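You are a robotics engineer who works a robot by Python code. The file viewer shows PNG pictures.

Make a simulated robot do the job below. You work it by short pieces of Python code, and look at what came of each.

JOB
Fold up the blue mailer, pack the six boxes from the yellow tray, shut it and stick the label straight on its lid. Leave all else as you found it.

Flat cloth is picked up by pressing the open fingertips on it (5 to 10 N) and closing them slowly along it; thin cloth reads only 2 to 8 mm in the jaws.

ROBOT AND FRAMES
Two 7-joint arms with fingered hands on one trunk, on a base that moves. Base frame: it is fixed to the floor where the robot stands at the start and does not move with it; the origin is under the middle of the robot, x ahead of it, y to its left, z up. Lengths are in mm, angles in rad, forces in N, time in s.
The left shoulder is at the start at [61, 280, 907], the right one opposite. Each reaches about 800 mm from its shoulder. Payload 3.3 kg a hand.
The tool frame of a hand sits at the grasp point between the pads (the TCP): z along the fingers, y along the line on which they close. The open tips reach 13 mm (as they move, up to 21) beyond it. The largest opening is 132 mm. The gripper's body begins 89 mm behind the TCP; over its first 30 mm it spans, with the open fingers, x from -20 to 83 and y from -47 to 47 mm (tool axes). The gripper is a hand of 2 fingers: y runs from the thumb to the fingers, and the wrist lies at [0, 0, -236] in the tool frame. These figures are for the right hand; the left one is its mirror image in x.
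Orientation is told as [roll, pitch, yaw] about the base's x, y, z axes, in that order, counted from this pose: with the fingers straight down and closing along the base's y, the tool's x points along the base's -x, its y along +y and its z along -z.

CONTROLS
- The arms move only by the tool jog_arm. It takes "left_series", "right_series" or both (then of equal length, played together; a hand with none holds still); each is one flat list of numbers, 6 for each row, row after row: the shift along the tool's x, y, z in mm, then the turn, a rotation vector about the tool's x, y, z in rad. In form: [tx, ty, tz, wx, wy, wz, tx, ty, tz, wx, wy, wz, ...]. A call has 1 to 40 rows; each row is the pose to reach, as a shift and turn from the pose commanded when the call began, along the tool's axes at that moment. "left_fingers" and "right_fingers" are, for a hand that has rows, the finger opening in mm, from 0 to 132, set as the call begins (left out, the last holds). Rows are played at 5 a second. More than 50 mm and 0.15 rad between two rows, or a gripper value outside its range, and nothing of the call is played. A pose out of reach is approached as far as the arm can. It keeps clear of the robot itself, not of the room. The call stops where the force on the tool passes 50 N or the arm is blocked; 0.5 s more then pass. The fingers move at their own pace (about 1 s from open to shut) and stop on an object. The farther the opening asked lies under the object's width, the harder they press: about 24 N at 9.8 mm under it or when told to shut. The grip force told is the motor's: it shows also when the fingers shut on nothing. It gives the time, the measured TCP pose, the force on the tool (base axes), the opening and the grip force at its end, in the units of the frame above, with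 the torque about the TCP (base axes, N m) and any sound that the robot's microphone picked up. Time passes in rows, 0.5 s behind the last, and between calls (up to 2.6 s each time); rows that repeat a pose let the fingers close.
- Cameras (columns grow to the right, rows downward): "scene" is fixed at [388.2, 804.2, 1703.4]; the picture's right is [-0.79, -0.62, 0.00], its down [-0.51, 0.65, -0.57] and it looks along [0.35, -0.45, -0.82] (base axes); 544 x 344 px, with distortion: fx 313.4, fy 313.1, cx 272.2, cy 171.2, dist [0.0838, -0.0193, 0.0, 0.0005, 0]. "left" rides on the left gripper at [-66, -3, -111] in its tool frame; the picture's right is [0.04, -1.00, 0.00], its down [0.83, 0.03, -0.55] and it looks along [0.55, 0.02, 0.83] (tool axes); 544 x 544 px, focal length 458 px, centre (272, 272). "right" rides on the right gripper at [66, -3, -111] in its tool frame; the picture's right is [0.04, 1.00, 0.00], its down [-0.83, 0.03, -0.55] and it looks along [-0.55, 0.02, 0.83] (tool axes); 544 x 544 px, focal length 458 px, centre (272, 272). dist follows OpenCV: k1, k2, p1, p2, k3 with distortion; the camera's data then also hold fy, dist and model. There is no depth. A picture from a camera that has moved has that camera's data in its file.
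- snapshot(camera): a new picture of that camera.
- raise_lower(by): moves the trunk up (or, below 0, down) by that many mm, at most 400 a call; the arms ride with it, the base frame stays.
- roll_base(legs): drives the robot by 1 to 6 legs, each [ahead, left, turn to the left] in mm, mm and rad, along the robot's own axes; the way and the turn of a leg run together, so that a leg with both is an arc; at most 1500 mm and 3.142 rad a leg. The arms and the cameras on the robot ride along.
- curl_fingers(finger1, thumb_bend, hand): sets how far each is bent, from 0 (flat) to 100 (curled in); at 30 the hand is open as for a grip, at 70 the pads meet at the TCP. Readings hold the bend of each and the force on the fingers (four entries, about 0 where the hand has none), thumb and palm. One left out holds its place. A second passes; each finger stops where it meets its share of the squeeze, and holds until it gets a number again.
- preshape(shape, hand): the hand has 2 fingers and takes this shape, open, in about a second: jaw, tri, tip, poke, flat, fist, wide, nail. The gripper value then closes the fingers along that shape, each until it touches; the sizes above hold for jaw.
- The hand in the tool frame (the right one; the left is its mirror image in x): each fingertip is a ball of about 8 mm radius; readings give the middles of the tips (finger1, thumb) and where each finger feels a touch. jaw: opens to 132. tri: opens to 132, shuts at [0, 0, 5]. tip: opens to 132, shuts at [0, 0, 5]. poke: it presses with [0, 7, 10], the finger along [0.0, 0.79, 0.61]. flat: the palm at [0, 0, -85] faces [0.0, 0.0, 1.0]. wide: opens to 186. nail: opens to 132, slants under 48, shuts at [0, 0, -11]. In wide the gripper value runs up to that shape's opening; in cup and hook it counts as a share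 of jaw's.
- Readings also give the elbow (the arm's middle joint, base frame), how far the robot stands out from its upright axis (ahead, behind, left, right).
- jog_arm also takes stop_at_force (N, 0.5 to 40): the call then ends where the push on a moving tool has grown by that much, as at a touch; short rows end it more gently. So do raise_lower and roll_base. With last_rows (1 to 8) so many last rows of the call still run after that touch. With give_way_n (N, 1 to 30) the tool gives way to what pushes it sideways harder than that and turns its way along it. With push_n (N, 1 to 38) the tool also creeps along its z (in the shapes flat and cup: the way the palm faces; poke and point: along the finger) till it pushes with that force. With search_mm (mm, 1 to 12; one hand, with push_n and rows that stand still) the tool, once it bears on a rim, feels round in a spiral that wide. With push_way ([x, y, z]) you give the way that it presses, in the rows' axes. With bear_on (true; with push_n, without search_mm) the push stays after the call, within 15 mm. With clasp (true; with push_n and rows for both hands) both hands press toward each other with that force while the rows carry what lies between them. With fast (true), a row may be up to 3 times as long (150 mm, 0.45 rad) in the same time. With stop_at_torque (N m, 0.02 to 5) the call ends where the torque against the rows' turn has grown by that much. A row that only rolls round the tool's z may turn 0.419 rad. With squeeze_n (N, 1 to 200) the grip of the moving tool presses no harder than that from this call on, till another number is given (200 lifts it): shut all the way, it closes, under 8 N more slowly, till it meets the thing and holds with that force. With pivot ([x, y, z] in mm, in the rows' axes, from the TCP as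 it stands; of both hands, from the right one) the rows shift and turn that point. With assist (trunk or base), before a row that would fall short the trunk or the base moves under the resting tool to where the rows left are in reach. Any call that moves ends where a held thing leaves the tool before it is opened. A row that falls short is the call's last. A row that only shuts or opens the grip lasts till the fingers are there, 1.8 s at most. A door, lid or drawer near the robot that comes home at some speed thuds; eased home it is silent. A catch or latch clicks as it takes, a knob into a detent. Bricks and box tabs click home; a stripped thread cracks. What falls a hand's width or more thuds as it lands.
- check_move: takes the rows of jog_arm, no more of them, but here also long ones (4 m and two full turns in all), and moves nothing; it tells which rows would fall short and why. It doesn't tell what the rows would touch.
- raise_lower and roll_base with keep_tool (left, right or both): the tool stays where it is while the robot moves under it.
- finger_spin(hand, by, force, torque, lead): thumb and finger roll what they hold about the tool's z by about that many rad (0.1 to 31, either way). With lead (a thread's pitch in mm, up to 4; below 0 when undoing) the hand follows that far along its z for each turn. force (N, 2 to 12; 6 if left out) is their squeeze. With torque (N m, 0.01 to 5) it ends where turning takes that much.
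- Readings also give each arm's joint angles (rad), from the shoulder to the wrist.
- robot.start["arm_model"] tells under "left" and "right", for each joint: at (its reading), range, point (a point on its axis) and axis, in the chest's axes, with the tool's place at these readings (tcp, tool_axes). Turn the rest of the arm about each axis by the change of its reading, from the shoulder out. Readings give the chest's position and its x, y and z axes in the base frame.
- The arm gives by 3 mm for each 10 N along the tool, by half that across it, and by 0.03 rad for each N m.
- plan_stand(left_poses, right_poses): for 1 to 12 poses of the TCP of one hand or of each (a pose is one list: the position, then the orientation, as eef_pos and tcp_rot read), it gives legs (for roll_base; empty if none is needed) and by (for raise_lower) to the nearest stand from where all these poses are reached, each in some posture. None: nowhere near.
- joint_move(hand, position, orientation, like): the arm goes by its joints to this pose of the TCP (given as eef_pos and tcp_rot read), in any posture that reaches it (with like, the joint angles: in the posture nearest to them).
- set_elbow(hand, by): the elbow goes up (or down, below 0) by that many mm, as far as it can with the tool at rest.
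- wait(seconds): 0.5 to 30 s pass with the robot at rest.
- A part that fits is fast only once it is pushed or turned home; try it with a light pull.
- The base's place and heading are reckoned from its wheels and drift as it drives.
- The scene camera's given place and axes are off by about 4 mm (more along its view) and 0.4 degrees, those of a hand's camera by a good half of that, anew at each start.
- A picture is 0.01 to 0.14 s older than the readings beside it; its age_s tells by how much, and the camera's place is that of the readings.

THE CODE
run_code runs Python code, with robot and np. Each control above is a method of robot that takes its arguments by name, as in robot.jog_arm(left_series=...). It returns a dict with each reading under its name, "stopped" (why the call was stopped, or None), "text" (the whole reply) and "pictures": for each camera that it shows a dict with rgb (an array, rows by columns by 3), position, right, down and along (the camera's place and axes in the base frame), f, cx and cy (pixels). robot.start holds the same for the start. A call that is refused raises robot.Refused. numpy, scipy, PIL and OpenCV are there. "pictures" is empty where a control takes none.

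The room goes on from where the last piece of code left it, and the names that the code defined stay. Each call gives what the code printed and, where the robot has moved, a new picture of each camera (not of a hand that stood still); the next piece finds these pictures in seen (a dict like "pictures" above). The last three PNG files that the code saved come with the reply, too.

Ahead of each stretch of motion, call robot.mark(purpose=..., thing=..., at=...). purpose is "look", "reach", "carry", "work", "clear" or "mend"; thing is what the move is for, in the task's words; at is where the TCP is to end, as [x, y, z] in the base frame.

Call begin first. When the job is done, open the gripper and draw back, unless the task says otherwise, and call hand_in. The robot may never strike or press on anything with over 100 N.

Request:
begin()

```text
The code runs in /workdir/runs/start0.
time_s: 0.0
left_eef_pos: [379.4, 420.8, 984.3]
left_tcp_rot: [0.001, -0.002, -0.002]
left_force: [-0.4, -0.3, 0.1]
left_moment: [-0.03, 0.02, 0.03]
left_gripper_width: 131.9
left_grip_force: 0.0
left_shape: jaw
left_bend: [30.0, 30.0]
left_finger forces: [0.1, 0.0, 0.1, 0.0, 0.0, 0.1]
left_fingertips: [[0.1, 73.9, 5.7], [0.1, -75.2, 4.3]]
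left_joint angles: [2.81, -0.119, 2.419, 1.11, -1.344, 2.007, 2.779]
left_elbow: [228.1, 266.1, 1149.3]
right_eef_pos: [278.1, 57.1, 986.2]
right_tcp_rot: [0.001, 0.002, 0.0]
right_force: [-0.5, 0.2, -0.5]
right_moment: [0.01, 0.02, -0.02]
right_gripper_width: 131.7
right_grip_force: 0.0
right_shape: jaw
right_bend: [30.0, 30.0]
right_finger forces: [0.0, 0.0, 0.0, 0.0, 0.0, 0.0]
right_fingertips: [[0.6, 74.1, 4.9], [0.9, -73.7, 4.5]]
right_joint angles: [2.827, -0.335, -2.042, 0.838, 1.007, 1.943, -2.635]
right_elbow: [204.6, -159.1, 1133.6]
trunk travel left (down, up): [-192.0, 569.0]
robot x, y, heading: [-1.0, -3.4, 0.002]
stands out: [470.0, 280.0, 504.0, 345.0]
chest position: [44.4, 1.7, 909.6]
chest axes: [[0.9798, -0.0003, -0.2001], [0.0, 1.0, -0.0015], [0.2001, 0.0015, 0.9798]]
at 0 s; pictures: scene, right, left
```

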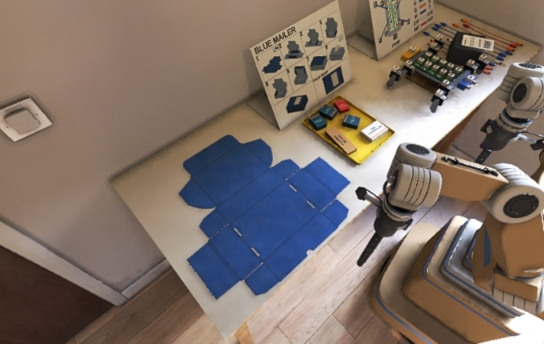

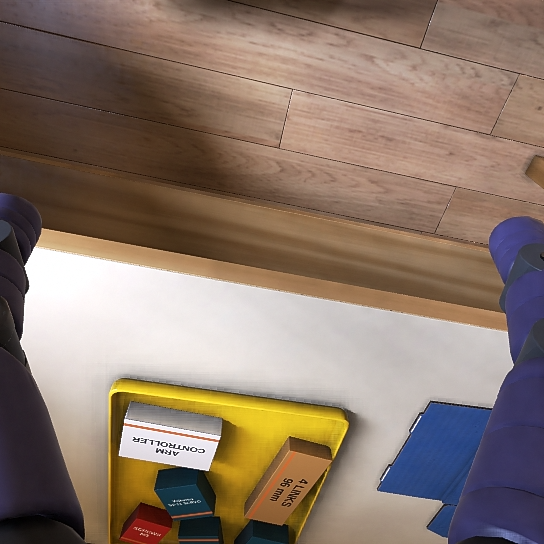

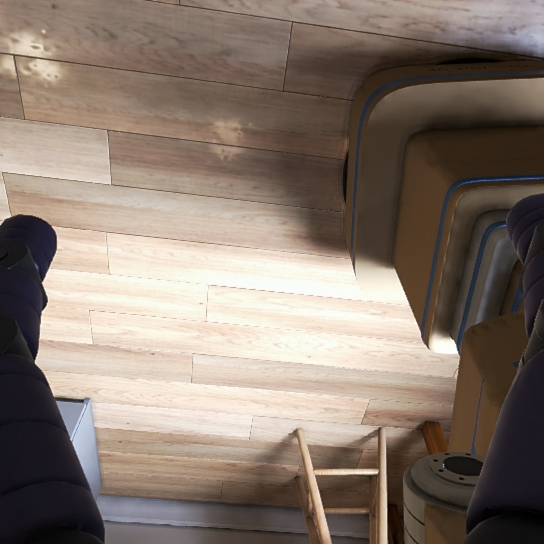

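```python
from PIL import Image
import json, os
print(robot.start.keys())
for k,v in robot.start.items():
    if k not in('pictures','text'): print(k, v)
for c,p in robot.start['pictures'].items():
    print(c, {k:v for k,v in p.items() if k!='rgb'})
im=Image.fromarray(robot.start['pictures']['scene']['rgb'])
im.resize((544*3,344*3),Image.LANCZOS).save('scene3.png')
im.crop((240,0,400,170)).resize((160*7,170*7),Image.BICUBIC).save('card.png')
im.crop((160,120,370,310)).resize((210*6,190*6),Image.BICUBIC).save('blank.png')
print(os.getcwd(), os.listdir('.'))
print([m for m in dir(robot) if not m.startswith('_')])
```

```text
dict_keys(['stopped', 'text', 'time_s', 'left_eef_pos', 'left_tcp_rot', 'left_force', 'left_moment', 'left_gripper_width', 'left_grip_force', 'left_shape', 'left_bend', 'left_finger forces', 'left_fingertips', 'left_joint angles', 'left_elbow', 'right_eef_pos', 'right_tcp_rot', 'right_force', 'right_moment', 'right_gripper_width', 'right_grip_force', 'right_shape', 'right_bend', 'right_finger forces', 'right_fingertips', 'right_joint angles', 'right_elbow', 'trunk travel left (down, up)', 'robot x, y, heading', 'stands out', 'chest position', 'chest axes', 'pictures', 'arm_model'])
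stopped None
time_s 0.0
left_eef_pos [379.4, 420.8, 984.3]
left_tcp_rot [0.001, -0.002, -0.002]
left_force [-0.4, -0.3, 0.1]
left_moment [-0.03, 0.02, 0.03]
left_gripper_width 131.9
left_grip_force 0.0
left_shape jaw
left_bend [30.0, 30.0]
left_finger forces [0.1, 0.0, 0.1, 0.0, 0.0, 0.1]
left_fingertips [[0.1, 73.9, 5.7], [0.1, -75.2, 4.3]]
left_joint angles [2.81, -0.119, 2.419, 1.11, -1.344, 2.007, 2.779]
left_elbow [228.1, 266.1, 1149.3]
right_eef_pos [278.1, 57.1, 986.2]
right_tcp_rot [0.001, 0.002, 0.0]
right_force [-0.5, 0.2, -0.5]
right_moment [0.01, 0.02, -0.02]
right_gripper_width 131.7
right_grip_force 0.0
right_shape jaw
right_bend [30.0, 30.0]
right_finger forces [0.0, 0.0, 0.0, 0.0, 0.0, 0.0]
right_fingertips [[0.6, 74.1, 4.9], [0.9, -73.7, 4.5]]
right_joint angles [2.827, -0.335, -2.042, 0.838, 1.007, 1.943, -2.635]
right_elbow [204.6, -159.1, 1133.6]
trunk travel left (down, up) [-192.0, 569.0]
robot x, y, heading [-1.0, -3.4, 0.002]
stands out [470.0, 280.0, 504.0, 345.0]
chest position [44.4, 1.7, 909.6]
chest axes [[0.9798, -0.0003, -0.2001], [0.0, 1.0, -0.0015], [0.2001, 0.0015, 0.9798]]
arm_model {'left': {'at': [2.81015, -0.11903, 2.41903, 1.11073, -1.34338, 2.0073, 2.77839], 'range': [[-1.15192, 2.96706], [-0.40143, 2.56563], [-2.56563, 2.56563], [0.03491, 2.51327], [-1.46608, 1.46608], [-2.00713, 2.00713], [-3.00197, 3.00197]], 'point': [[16.1, 212.8, 0.7], [16.1, 278.8, 0.8], [44.0, 268.3, 82.9], [129.9, 262.5, 269.9], [287.3, 357.2, 349.0], [258.8, 417.1, 373.8], [270.2, 417.3, 320.0]], 'axis': [[0.0003, -1.0, -0.0015], [-0.9469, -0.0008, 0.3216], [-0.3193, 0.1201, -0.94], [-0.5978, 0.7441, 0.2981], [0.0403, 0.3993, -0.9159], [-0.9148, -0.3539, -0.1945], [-0.2064, -0.0043, 0.9785]], 'slides': [False, False, False, False, False, False, False], 'tcp':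 [307.6, 418.1, 142.6], 'tool_axes': [[-0.9785, 0.0015, -0.2064], [0.0006, 1.0, 0.0045], [0.2064, 0.0043, -0.9785]]}, 'right': {'at': [2.82831, -0.33563, -2.04169, 0.83689, 1.00618, 1.94325, -2.63492], 'range': [[-1.15192, 2.96706], [-0.40143, 2.56563], [-2.56563, 2.56563], [0.03491, 2.51327], [-1.46608, 1.46608], [-2.00713, 2.00713], [-3.00197, 3.00197]], 'point': [[16.2, -215.6, 0.1], [16.3, -281.6, 0.0], [41.3, -253.0, 78.6], [109.6, -162.3, 250.2], [197.6, -4.0, 335.2], [161.1, 53.6, 354.0], [172.2, 53.7, 300.2]], 'axis': [[0.0003, -1.0, -0.0015], [0.9526, 0.0008, -0.3043], [0.2873, 0.328, 0.8999], [-0.8945, 0.428, 0.1295], [-0.0161, -0.3204, 0.9471], [-0.8561, -0.485, -0.1787], [0.203, 0.0024, -0.9792]], 'slides': [False, False, False, False, False, False, False], 'tcp': [209.0, 54.2, 122.6], 'tool_axes': [[-0.9792, 0.0003, -0.203], [-0.0002, 1.0, 0.0024], [0.203, 0.0024, -0.9792]]}}
scene {'position': array([ 388.2,  804.2, 1703.4]), 'right': array([-0.7873, -0.6166,  0.    ]), 'down': array([-0.5079,  0.6484, -0.5671]), 'along': array([ 0.3497, -0.4464, -0.8237]), 'f': 313.4, 'cx': 272.2, 'cy': 171.2, 'fy': 313.1, 'dist': array([ 0.0838, -0.0193,  0.    ,  0.0005,  0.    ]), 'model': 'radial', 'age_s': 0.032}
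right {'position': array([ 212.5,   53.5, 1097.1]), 'right': array([-0.0408,  0.9992, -0.0025]), 'down': array([0.8329, 0.0354, 0.5523]), 'along': array([ 0.552 ,  0.0205, -0.8336]), 'f': 457.6, 'cx': 272.0, 'cy': 272.0, 'age_s': 0.034}
left {'position': array([ 445.7,  417.1, 1095.7]), 'right': array([-0.0421, -0.9991, -0.0031]), 'down': array([-0.8342,  0.0334,  0.5504]), 'along': array([-0.5498,  0.0258, -0.8348]), 'f': 457.6, 'cx': 272.0, 'cy': 272.0, 'age_s': 0.049}
/workdir/runs/start0 ['now.json', '.link', '.new', '.mark', 'scene3.png', 'blank.png', '.shown', 'card.png', 'printed.txt', 'pics']
['Refused', 'start']
at 0 s; pictures: scene3.png, card.png, blank.png
```

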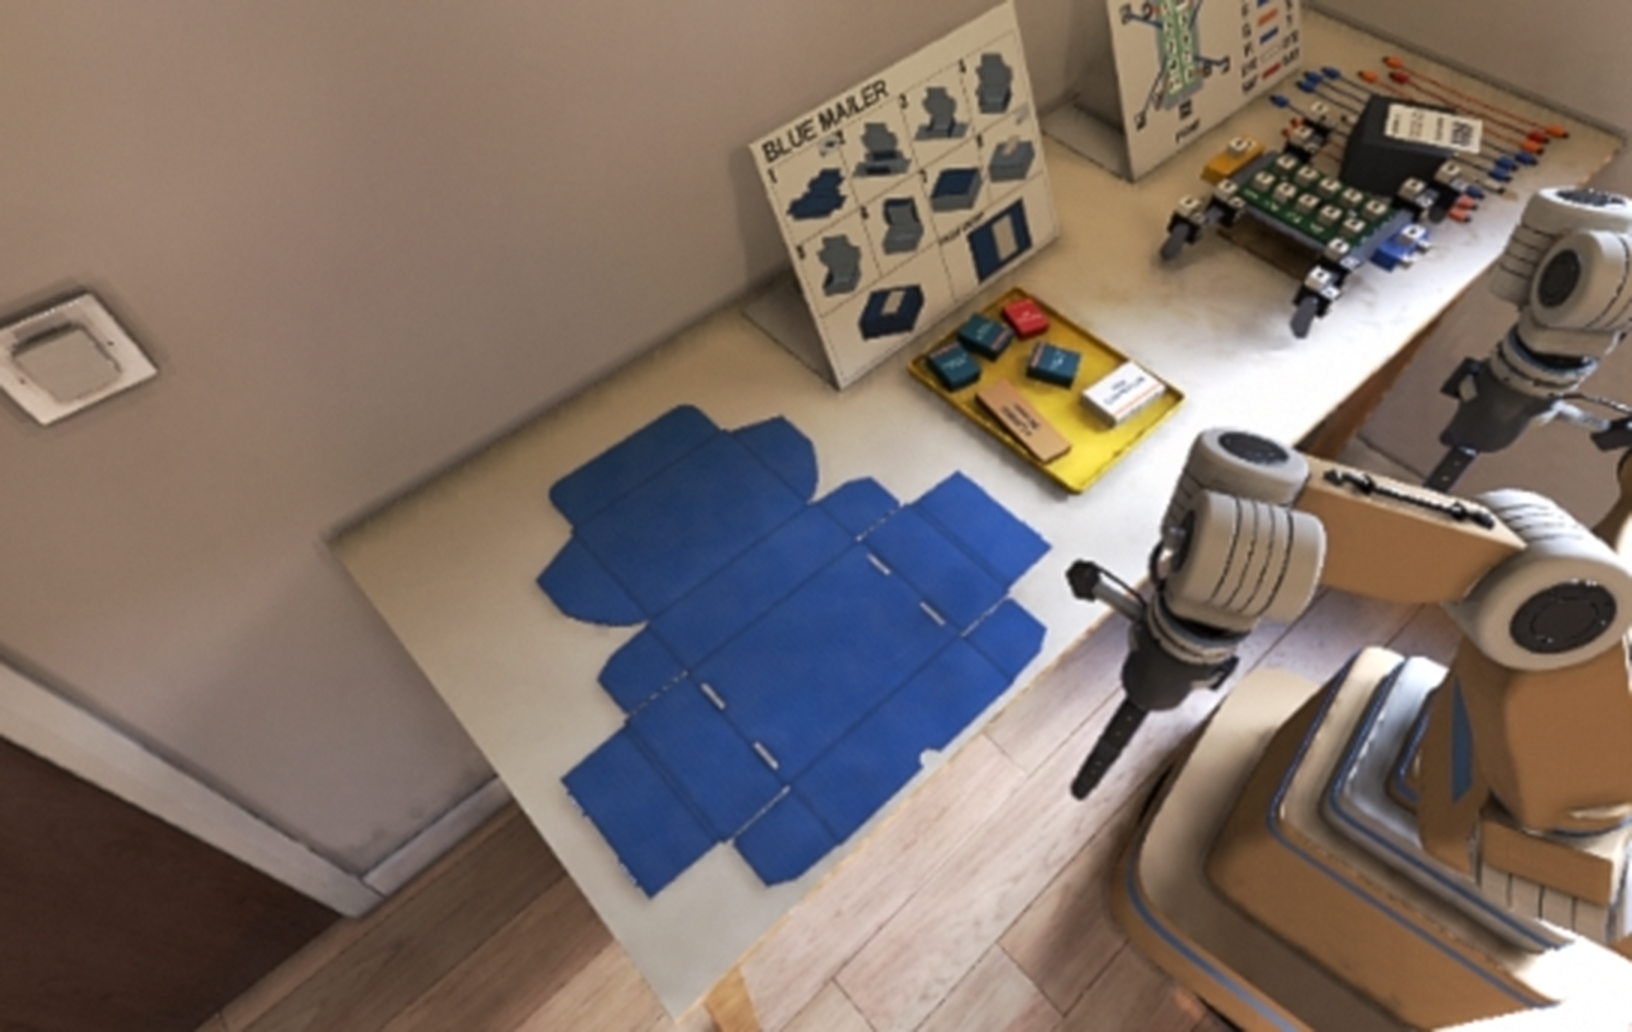

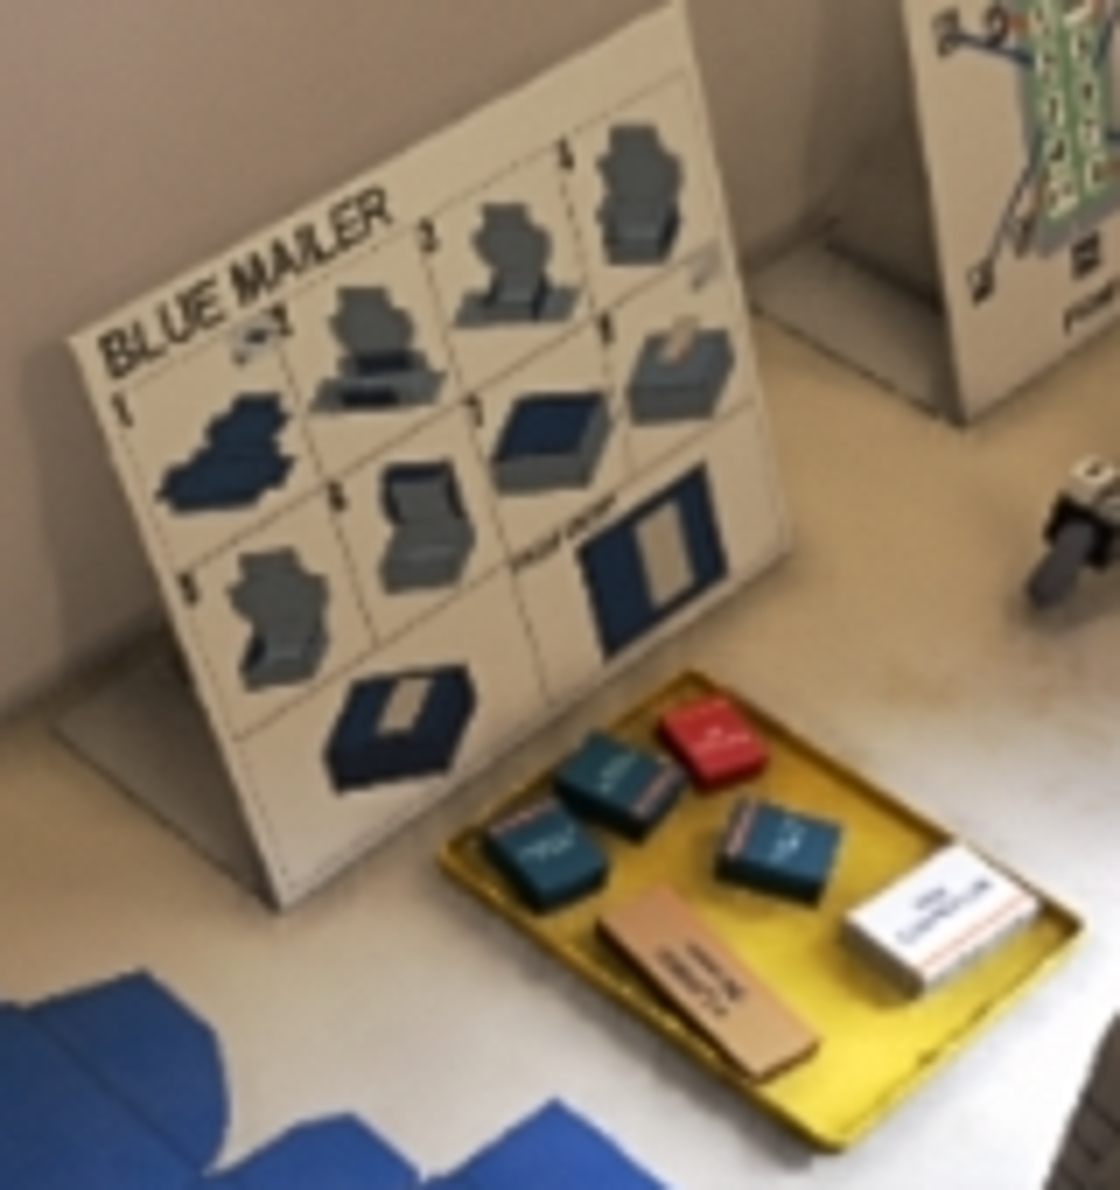

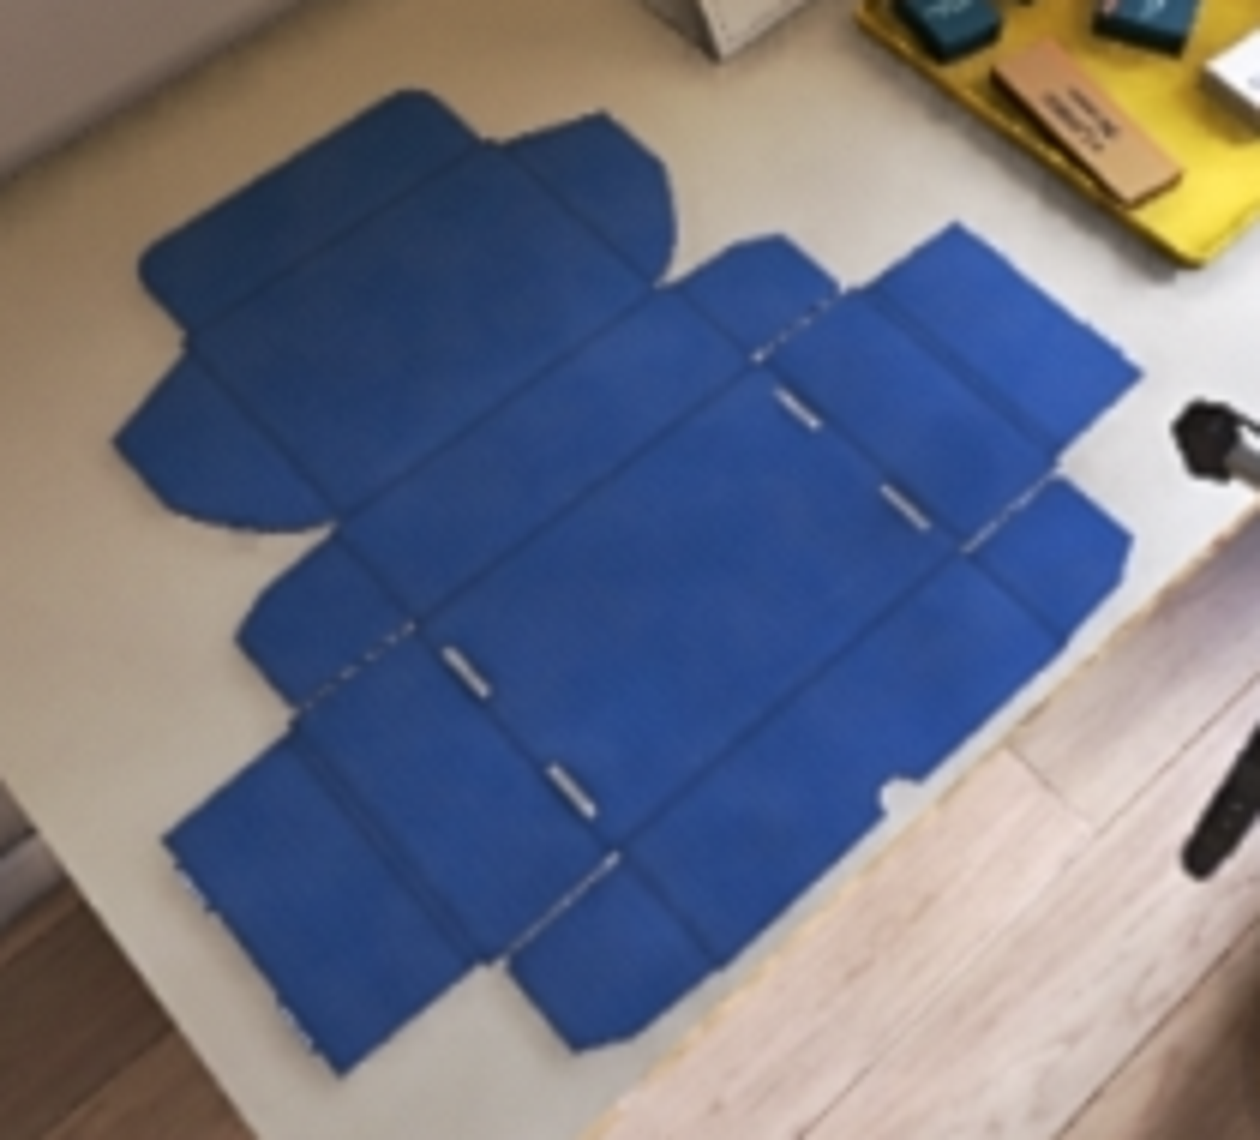

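```python
import cv2
from scipy.spatial.transform import Rotation as Rot
np.set_printoptions(precision=1,suppress=True,linewidth=160)
def ray(p,u,v):
    f=p['f']; fy=p.get('fy',f)
    if 'dist' in p and p['dist'] is not None:
        K=np.array([[f,0,p['cx']],[0,fy,p['cy']],[0,0,1.]])
        x,y=cv2.undistortPoints(np.array([[[u,v]]],float),K,np.array(p['dist'],float))[0,0]
    else:
        x=(u-p['cx'])/f; y=(v-p['cy'])/fy
    d=x*np.array(p['right'])+y*np.array(p['down'])+np.array(p['along'])
    return np.array(p['position'],float), d/np.linalg.norm(d)
def onz(p,u,v,z):
    o,d=ray(p,u,v); return o+d*(z-o[2])/d[2]
def proj(p,P):
    P=np.atleast_2d(np.array(P,float))-np.array(p['position'])
    x=P@np.array(p['right']); y=P@np.array(p['down']); z=P@np.array(p['along'])
    x=x/z;y=y/z
    if 'dist' in p and p['dist'] is not None:
        k1,k2,p1,p2,k3=p['dist']; r2=x*x+y*y; g=1+k1*r2+k2*r2*r2+k3*r2**3
        x,y=x*g+2*p1*x*y+p2*(r2+2*x*x), y*g+p1*(r2+2*y*y)+2*p2*x*y
    return np.stack([p['f']*x+p['cx'],p.get('fy',p['f'])*y+p['cy']],1)
def tri(*obs):
    A=np.zeros((3,3));b=np.zeros(3);R=[]
    for p,u,v in obs:
        o,d=ray(p,u,v);M=np.eye(3)-np.outer(d,d);A+=M;b+=M@o;R.append((o,M))
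    X=np.linalg.solve(A,b)
    return X,[round(float(np.linalg.norm(M@(X-o))),1) for o,M in R]
def crop(p,box,s,name,grid=None):
    rgb=p['rgb'] if isinstance(p,dict) else p
    im=Image.fromarray(rgb).crop(box).resize(((box[2]-box[0])*s,(box[3]-box[1])*s),Image.BICUBIC)
    im.save(name); return im
S0=robot.start['pictures']['scene'];R0=robot.start['pictures']['right']
def b6(u,v): return (160+(u+.5)/6-.5,120+(v+.5)/6-.5)
def c7(u,v): return (240+(u+.5)/7-.5,(v+.5)/7-.5)
print(tri((S0,*b6(1142,373)),(R0,431,401.5)))
print(tri((S0,*b6(956,221)),(R0,377,489)))
print(tri((S0,*c7(838,1150)),(R0,346,411)))
print(tri((S0,*c7(1083,925)),(R0,115,381)))
print(tri((S0,*c7(1037,903)),(R0,126,416)))
crop(R0,(80,340,544,544),3,'r0.png')
crop(S0,(380,0,544,120),8,'printer.png')
```

```text
(array([529.9, 205.1, 823. ]), [3.9, 3.9])
(array([668.7, 180. , 822.6]), [4.2, 4.2])
(array([539.9, 128.7, 829.7]), [5.4, 5.4])
(array([512.9, -73.3, 829. ]), [7.2, 7.2])
(array([537.3, -61.8, 843.1]), [4.9, 4.9])
at 0 s; pictures: r0.png, printer.png
```

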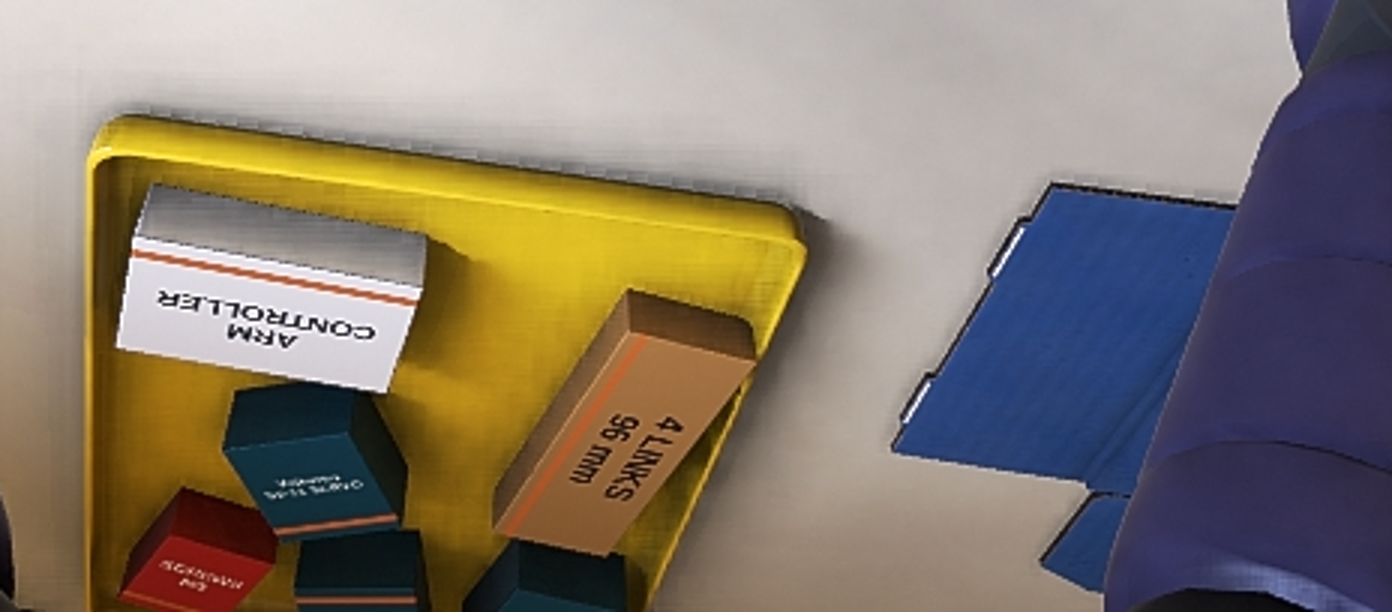

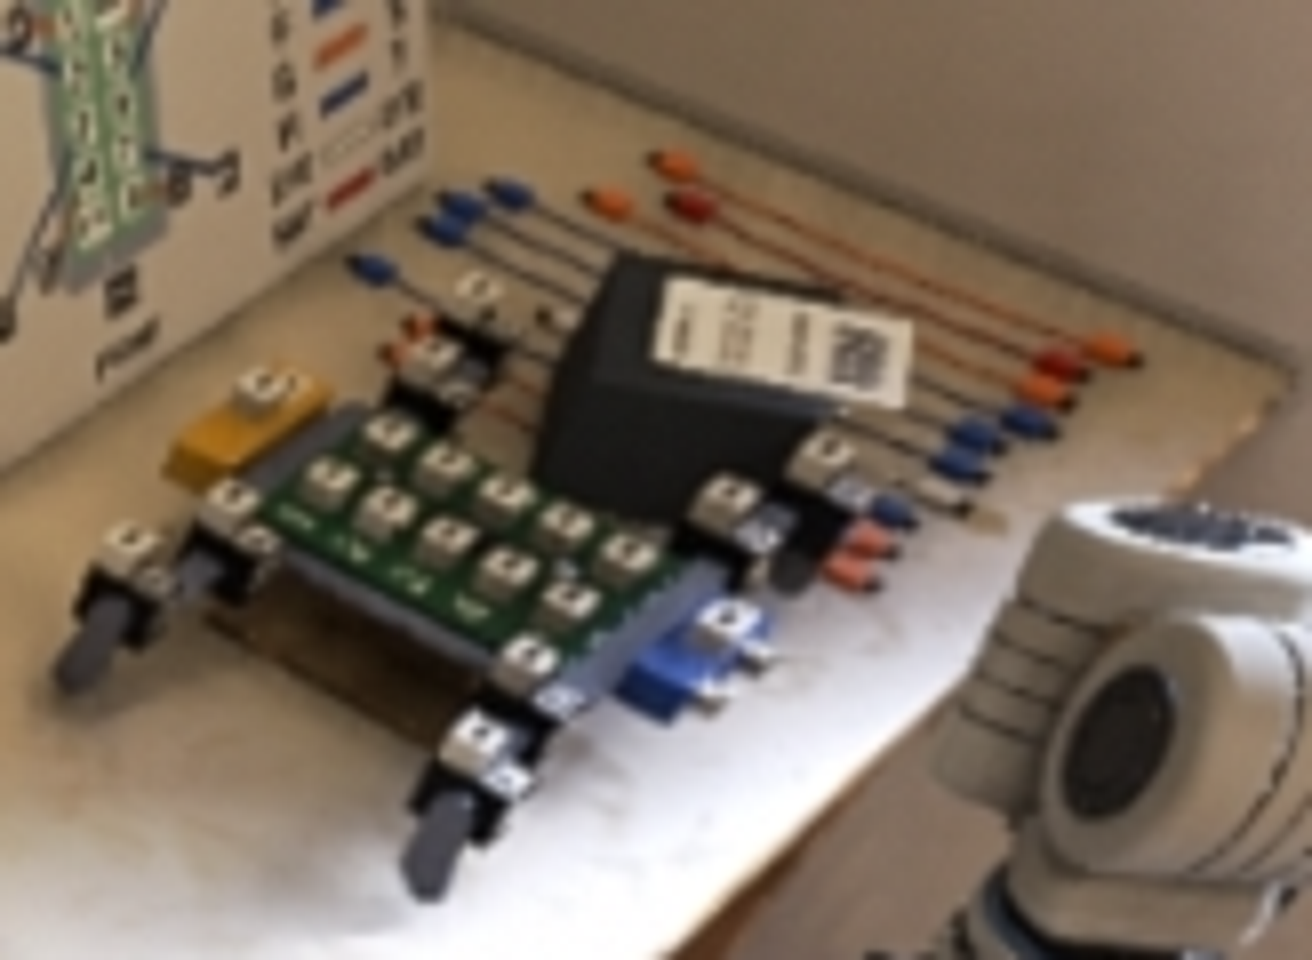

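```python
from PIL import ImageDraw
def ortho(p,xr,yr,z,s,name=None,step=50,T=None):
    # picture: up = +x, left = +y
    xs=np.arange(xr[1],xr[0],-1/s); ys=np.arange(yr[1],yr[0],-1/s)
    X,Y=np.meshgrid(xs,ys,indexing='ij')
    P=np.stack([X.ravel(),Y.ravel(),np.full(X.size,float(z))],1)
    if T is not None: P=T(P)
    uv=proj(p,P).astype(np.float32)
    img=cv2.remap(p['rgb'],uv[:,0].reshape(X.shape),uv[:,1].reshape(X.shape),cv2.INTER_CUBIC)
    im=Image.fromarray(img)
    if step:
        d=ImageDraw.Draw(im,'RGBA')
        for x in np.arange(np.ceil(xr[0]/step)*step,xr[1],step):
            r=(xr[1]-x)*s; d.line([(0,r),(im.width,r)],fill=(255,0,0,70)); d.text((2,r),str(int(x)),fill=(255,0,0,255))
        for y in np.arange(np.ceil(yr[0]/step)*step,yr[1],step):
            c=(yr[1]-y)*s; d.line([(c,0),(c,im.height)],fill=(255,0,0,70)); d.text((c+2,2),str(int(y)),fill=(255,0,0,255))
    if name: im.save(name)
    return im
ortho(S0,(350,1100),(-950,950),822,0.8,'top.png',100)
ortho(S0,(430,1080),(130,880),822,2,'top2.png',50)
```

```text
at 0 s; pictures: top.png, top2.png
```

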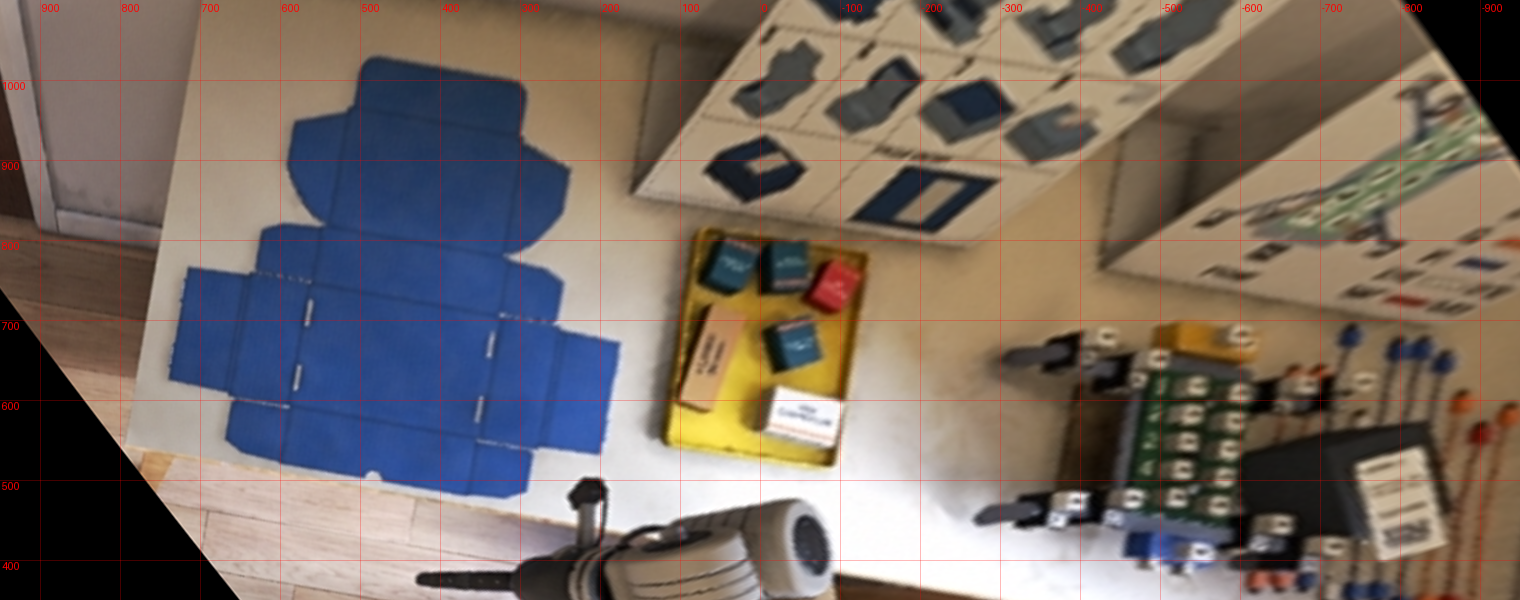

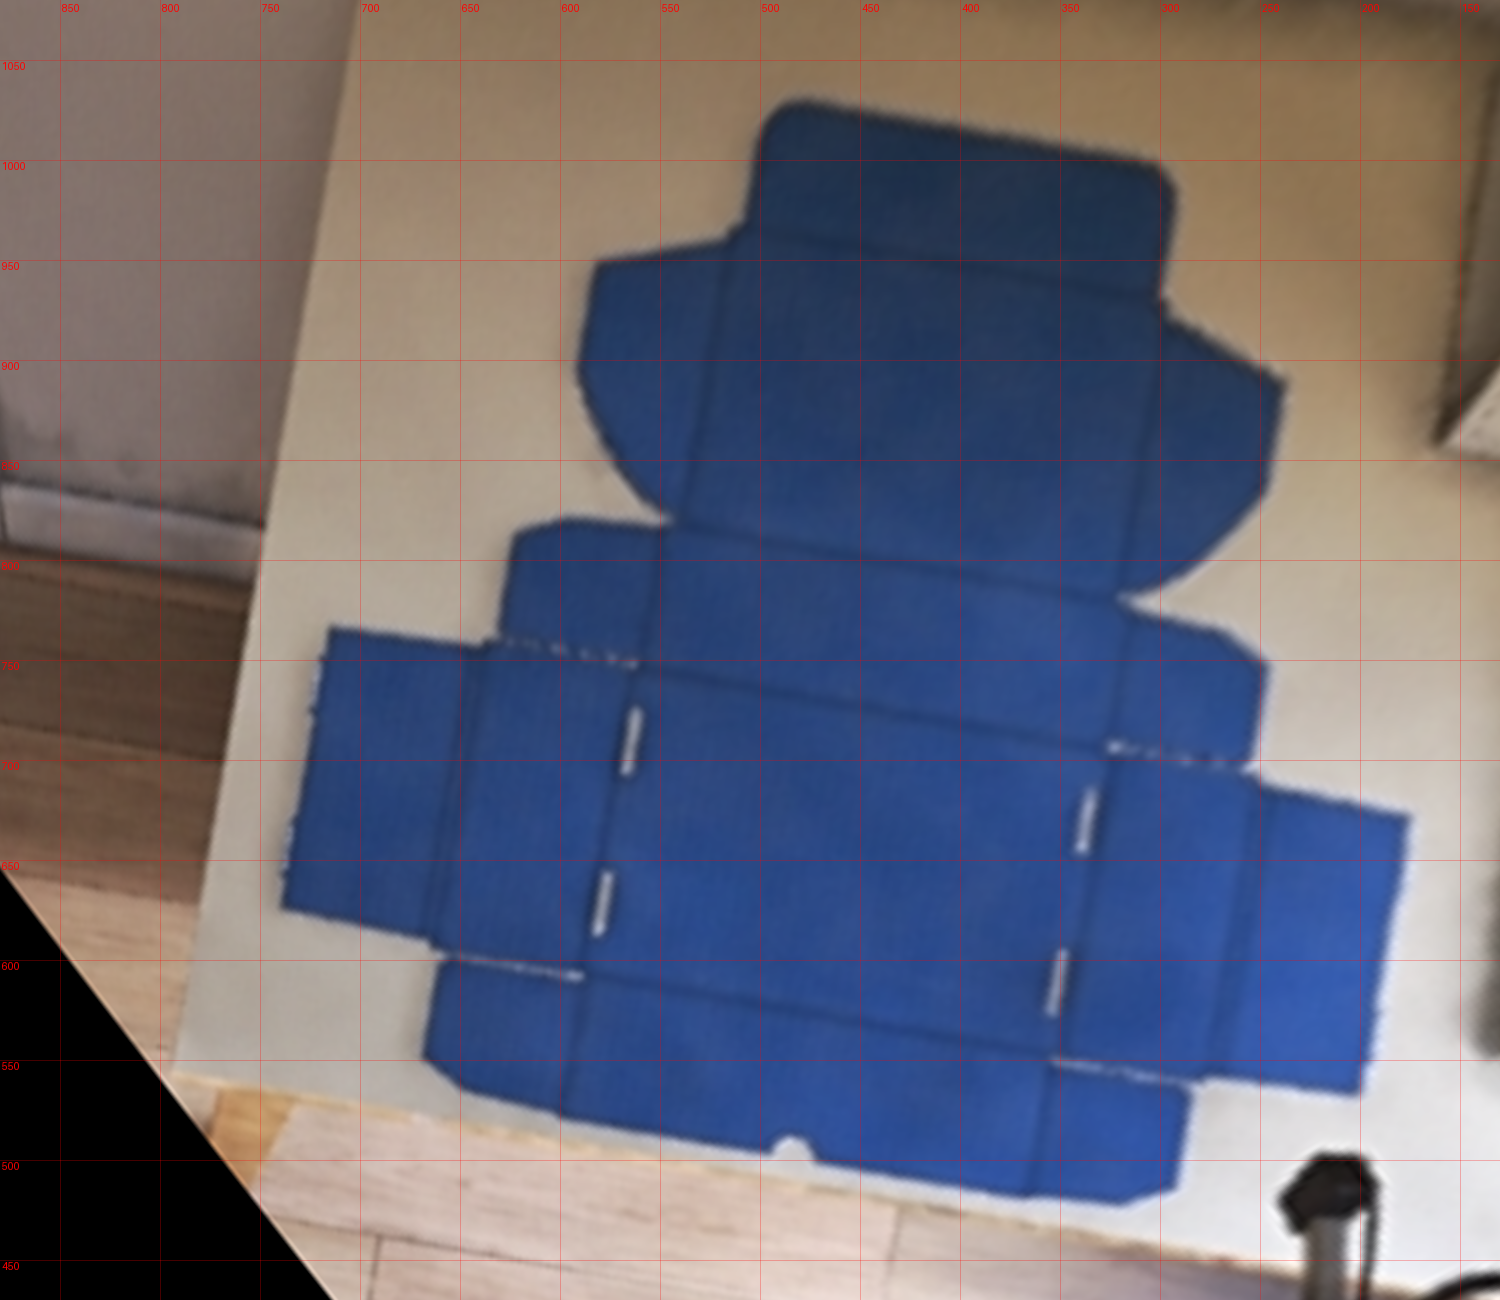

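```python
TH=np.radians(-9.7); C0=np.array([650.,456.,0])
def Rz(a): return Rot.from_rotvec([0,0,a]).as_matrix()
def mkT(C,th):
    R=Rz(th); C=np.array([C[0],C[1],0.])
    return lambda P: np.atleast_2d(P)@R.T+C
ortho(S0,(-200,420),(-340,340),822,2.2,'top3.png',50,T=mkT(C0,TH))
AM=robot.start['arm_model']
def fk(hand,q,full=False):
    m=AM[hand]; R=np.eye(3); t=np.zeros(3); pts=[];axs=[]
    for i in range(7):
        p=np.array(m['point'][i]); a=np.array(m['axis'][i]); a=a/np.linalg.norm(a)
        pts.append(R@p+t); axs.append(R@a)
        Ri=Rot.from_rotvec(a*(q[i]-m['at'][i])).as_matrix()
        t=t+R@(p-Ri@p); R=R@Ri
    P=R@np.array(m['tcp'])+t; Rt=R@np.array(m['tool_axes']).T
    return (P,Rt,np.array(pts),np.array(axs)) if full else (P,Rt)
for h in('left','right'):
    P,Rt,pts,axs=fk(h,np.zeros(7),True)
    print(h,P,'\n',np.round(Rt,2).tolist(),'\n',pts,'\n',np.round(axs,2).tolist())
ca=np.array(robot.start['chest axes']);cp=np.array(robot.start['chest position'])
print(ca.T@np.array(AM['left']['tcp'])+cp, ca@np.array(AM['left']['tcp'])+cp)
```

```text
left [  19.5  279.9 -795.6] 
 [[-0.0, 1.0, 0.0], [1.0, 0.0, 0.0], [0.0, 0.0, -1.0]] 
 [[  16.1  212.8    0.7]
 [  16.1  278.8    0.8]
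 [  16.4  278.9  -86.6]
 [  45.6  279.1 -290.3]
 [  18.1  279.5 -488.4]
 [  18.5  279.5 -559.3]
 [  18.8  279.6 -614.3]] 
 [[0.0, -1.0, -0.0], [1.0, 0.0, 0.0], [-0.0, -0.0, 1.0], [0.0, -1.0, -0.0], [1.0, 0.0, 0.0], [0.0, -1.0, -0.0], [-0.0, -0.0, 1.0]]
right [  19.5 -280.6 -796.2] 
 [[-0.0, 1.0, 0.0], [1.0, 0.0, 0.0], [0.0, 0.0, -1.0]] 
 [[  16.2 -215.6    0.1]
 [  16.1 -281.6   -0. ]
 [  16.6 -281.5  -87.3]
 [  45.7 -281.2 -291. ]
 [  18.2 -281.  -489.2]
 [  18.5 -280.8 -559.9]
 [  18.7 -280.8 -614.8]] 
 [[0.0, -1.0, -0.0], [-1.0, -0.0, -0.0], [0.0, 0.0, -1.0], [0.0, -1.0, -0.0], [-1.0, -0.0, -0.0], [0.0, -1.0, -0.0], [0.0, 0.0, -1.0]]
[374.3 419.9 987.1] [ 317.1  419.6 1111.5]
at 0 s; pictures: top3.png
```

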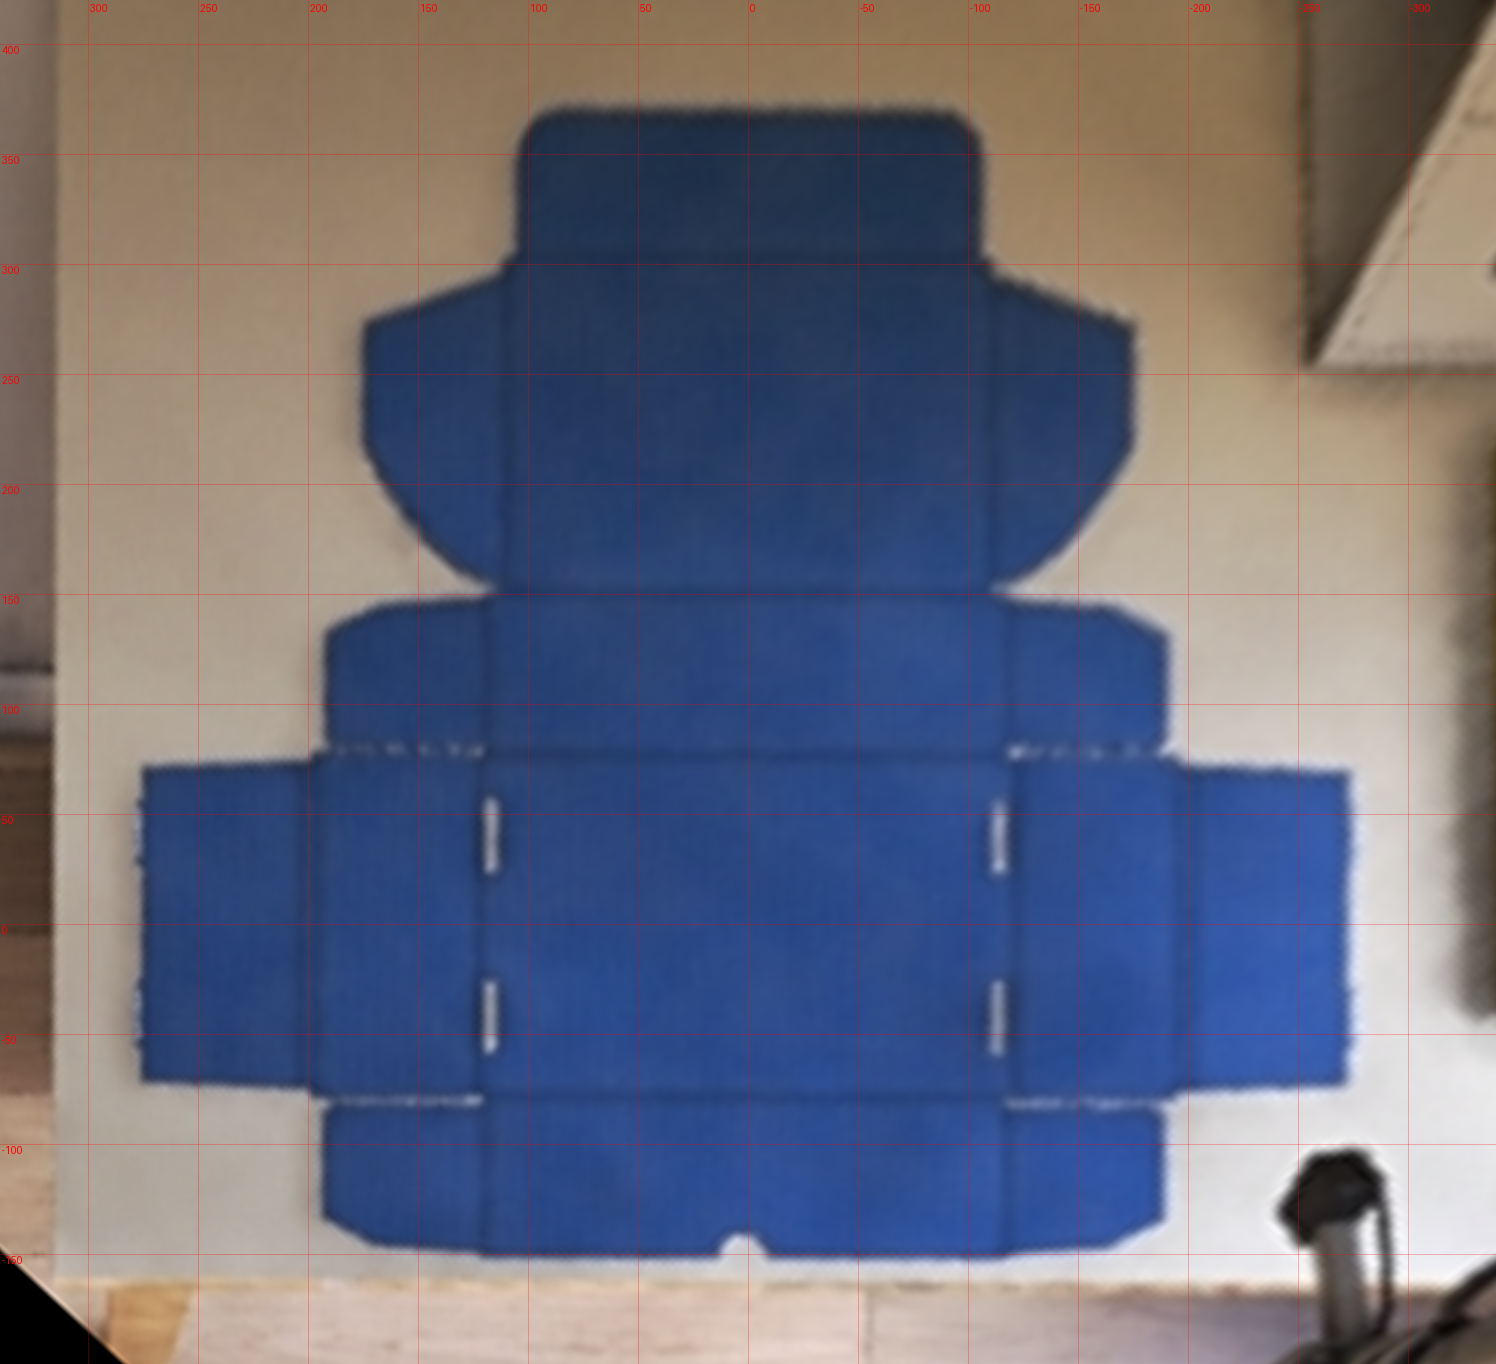

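```python
L0=robot.start['pictures']['left']
crop(S0,(350,140,544,344),6,'body.png')
crop(L0,(320,30,544,544),3,'bodyL.png')
ims=[]
for z in (250,450,650):
    a=ortho(S0,(-300,400),(-400,450),z,0.6,None,100); b=ortho(L0,(-300,400),(-400,450),z,0.6,None,100)
    ims.append(np.vstack([np.array(a),np.array(b)]))
Image.fromarray(np.hstack(ims)).save('bodyo.png')
```

```text
at 0 s; pictures: body.png, bodyL.png, bodyo.png
```

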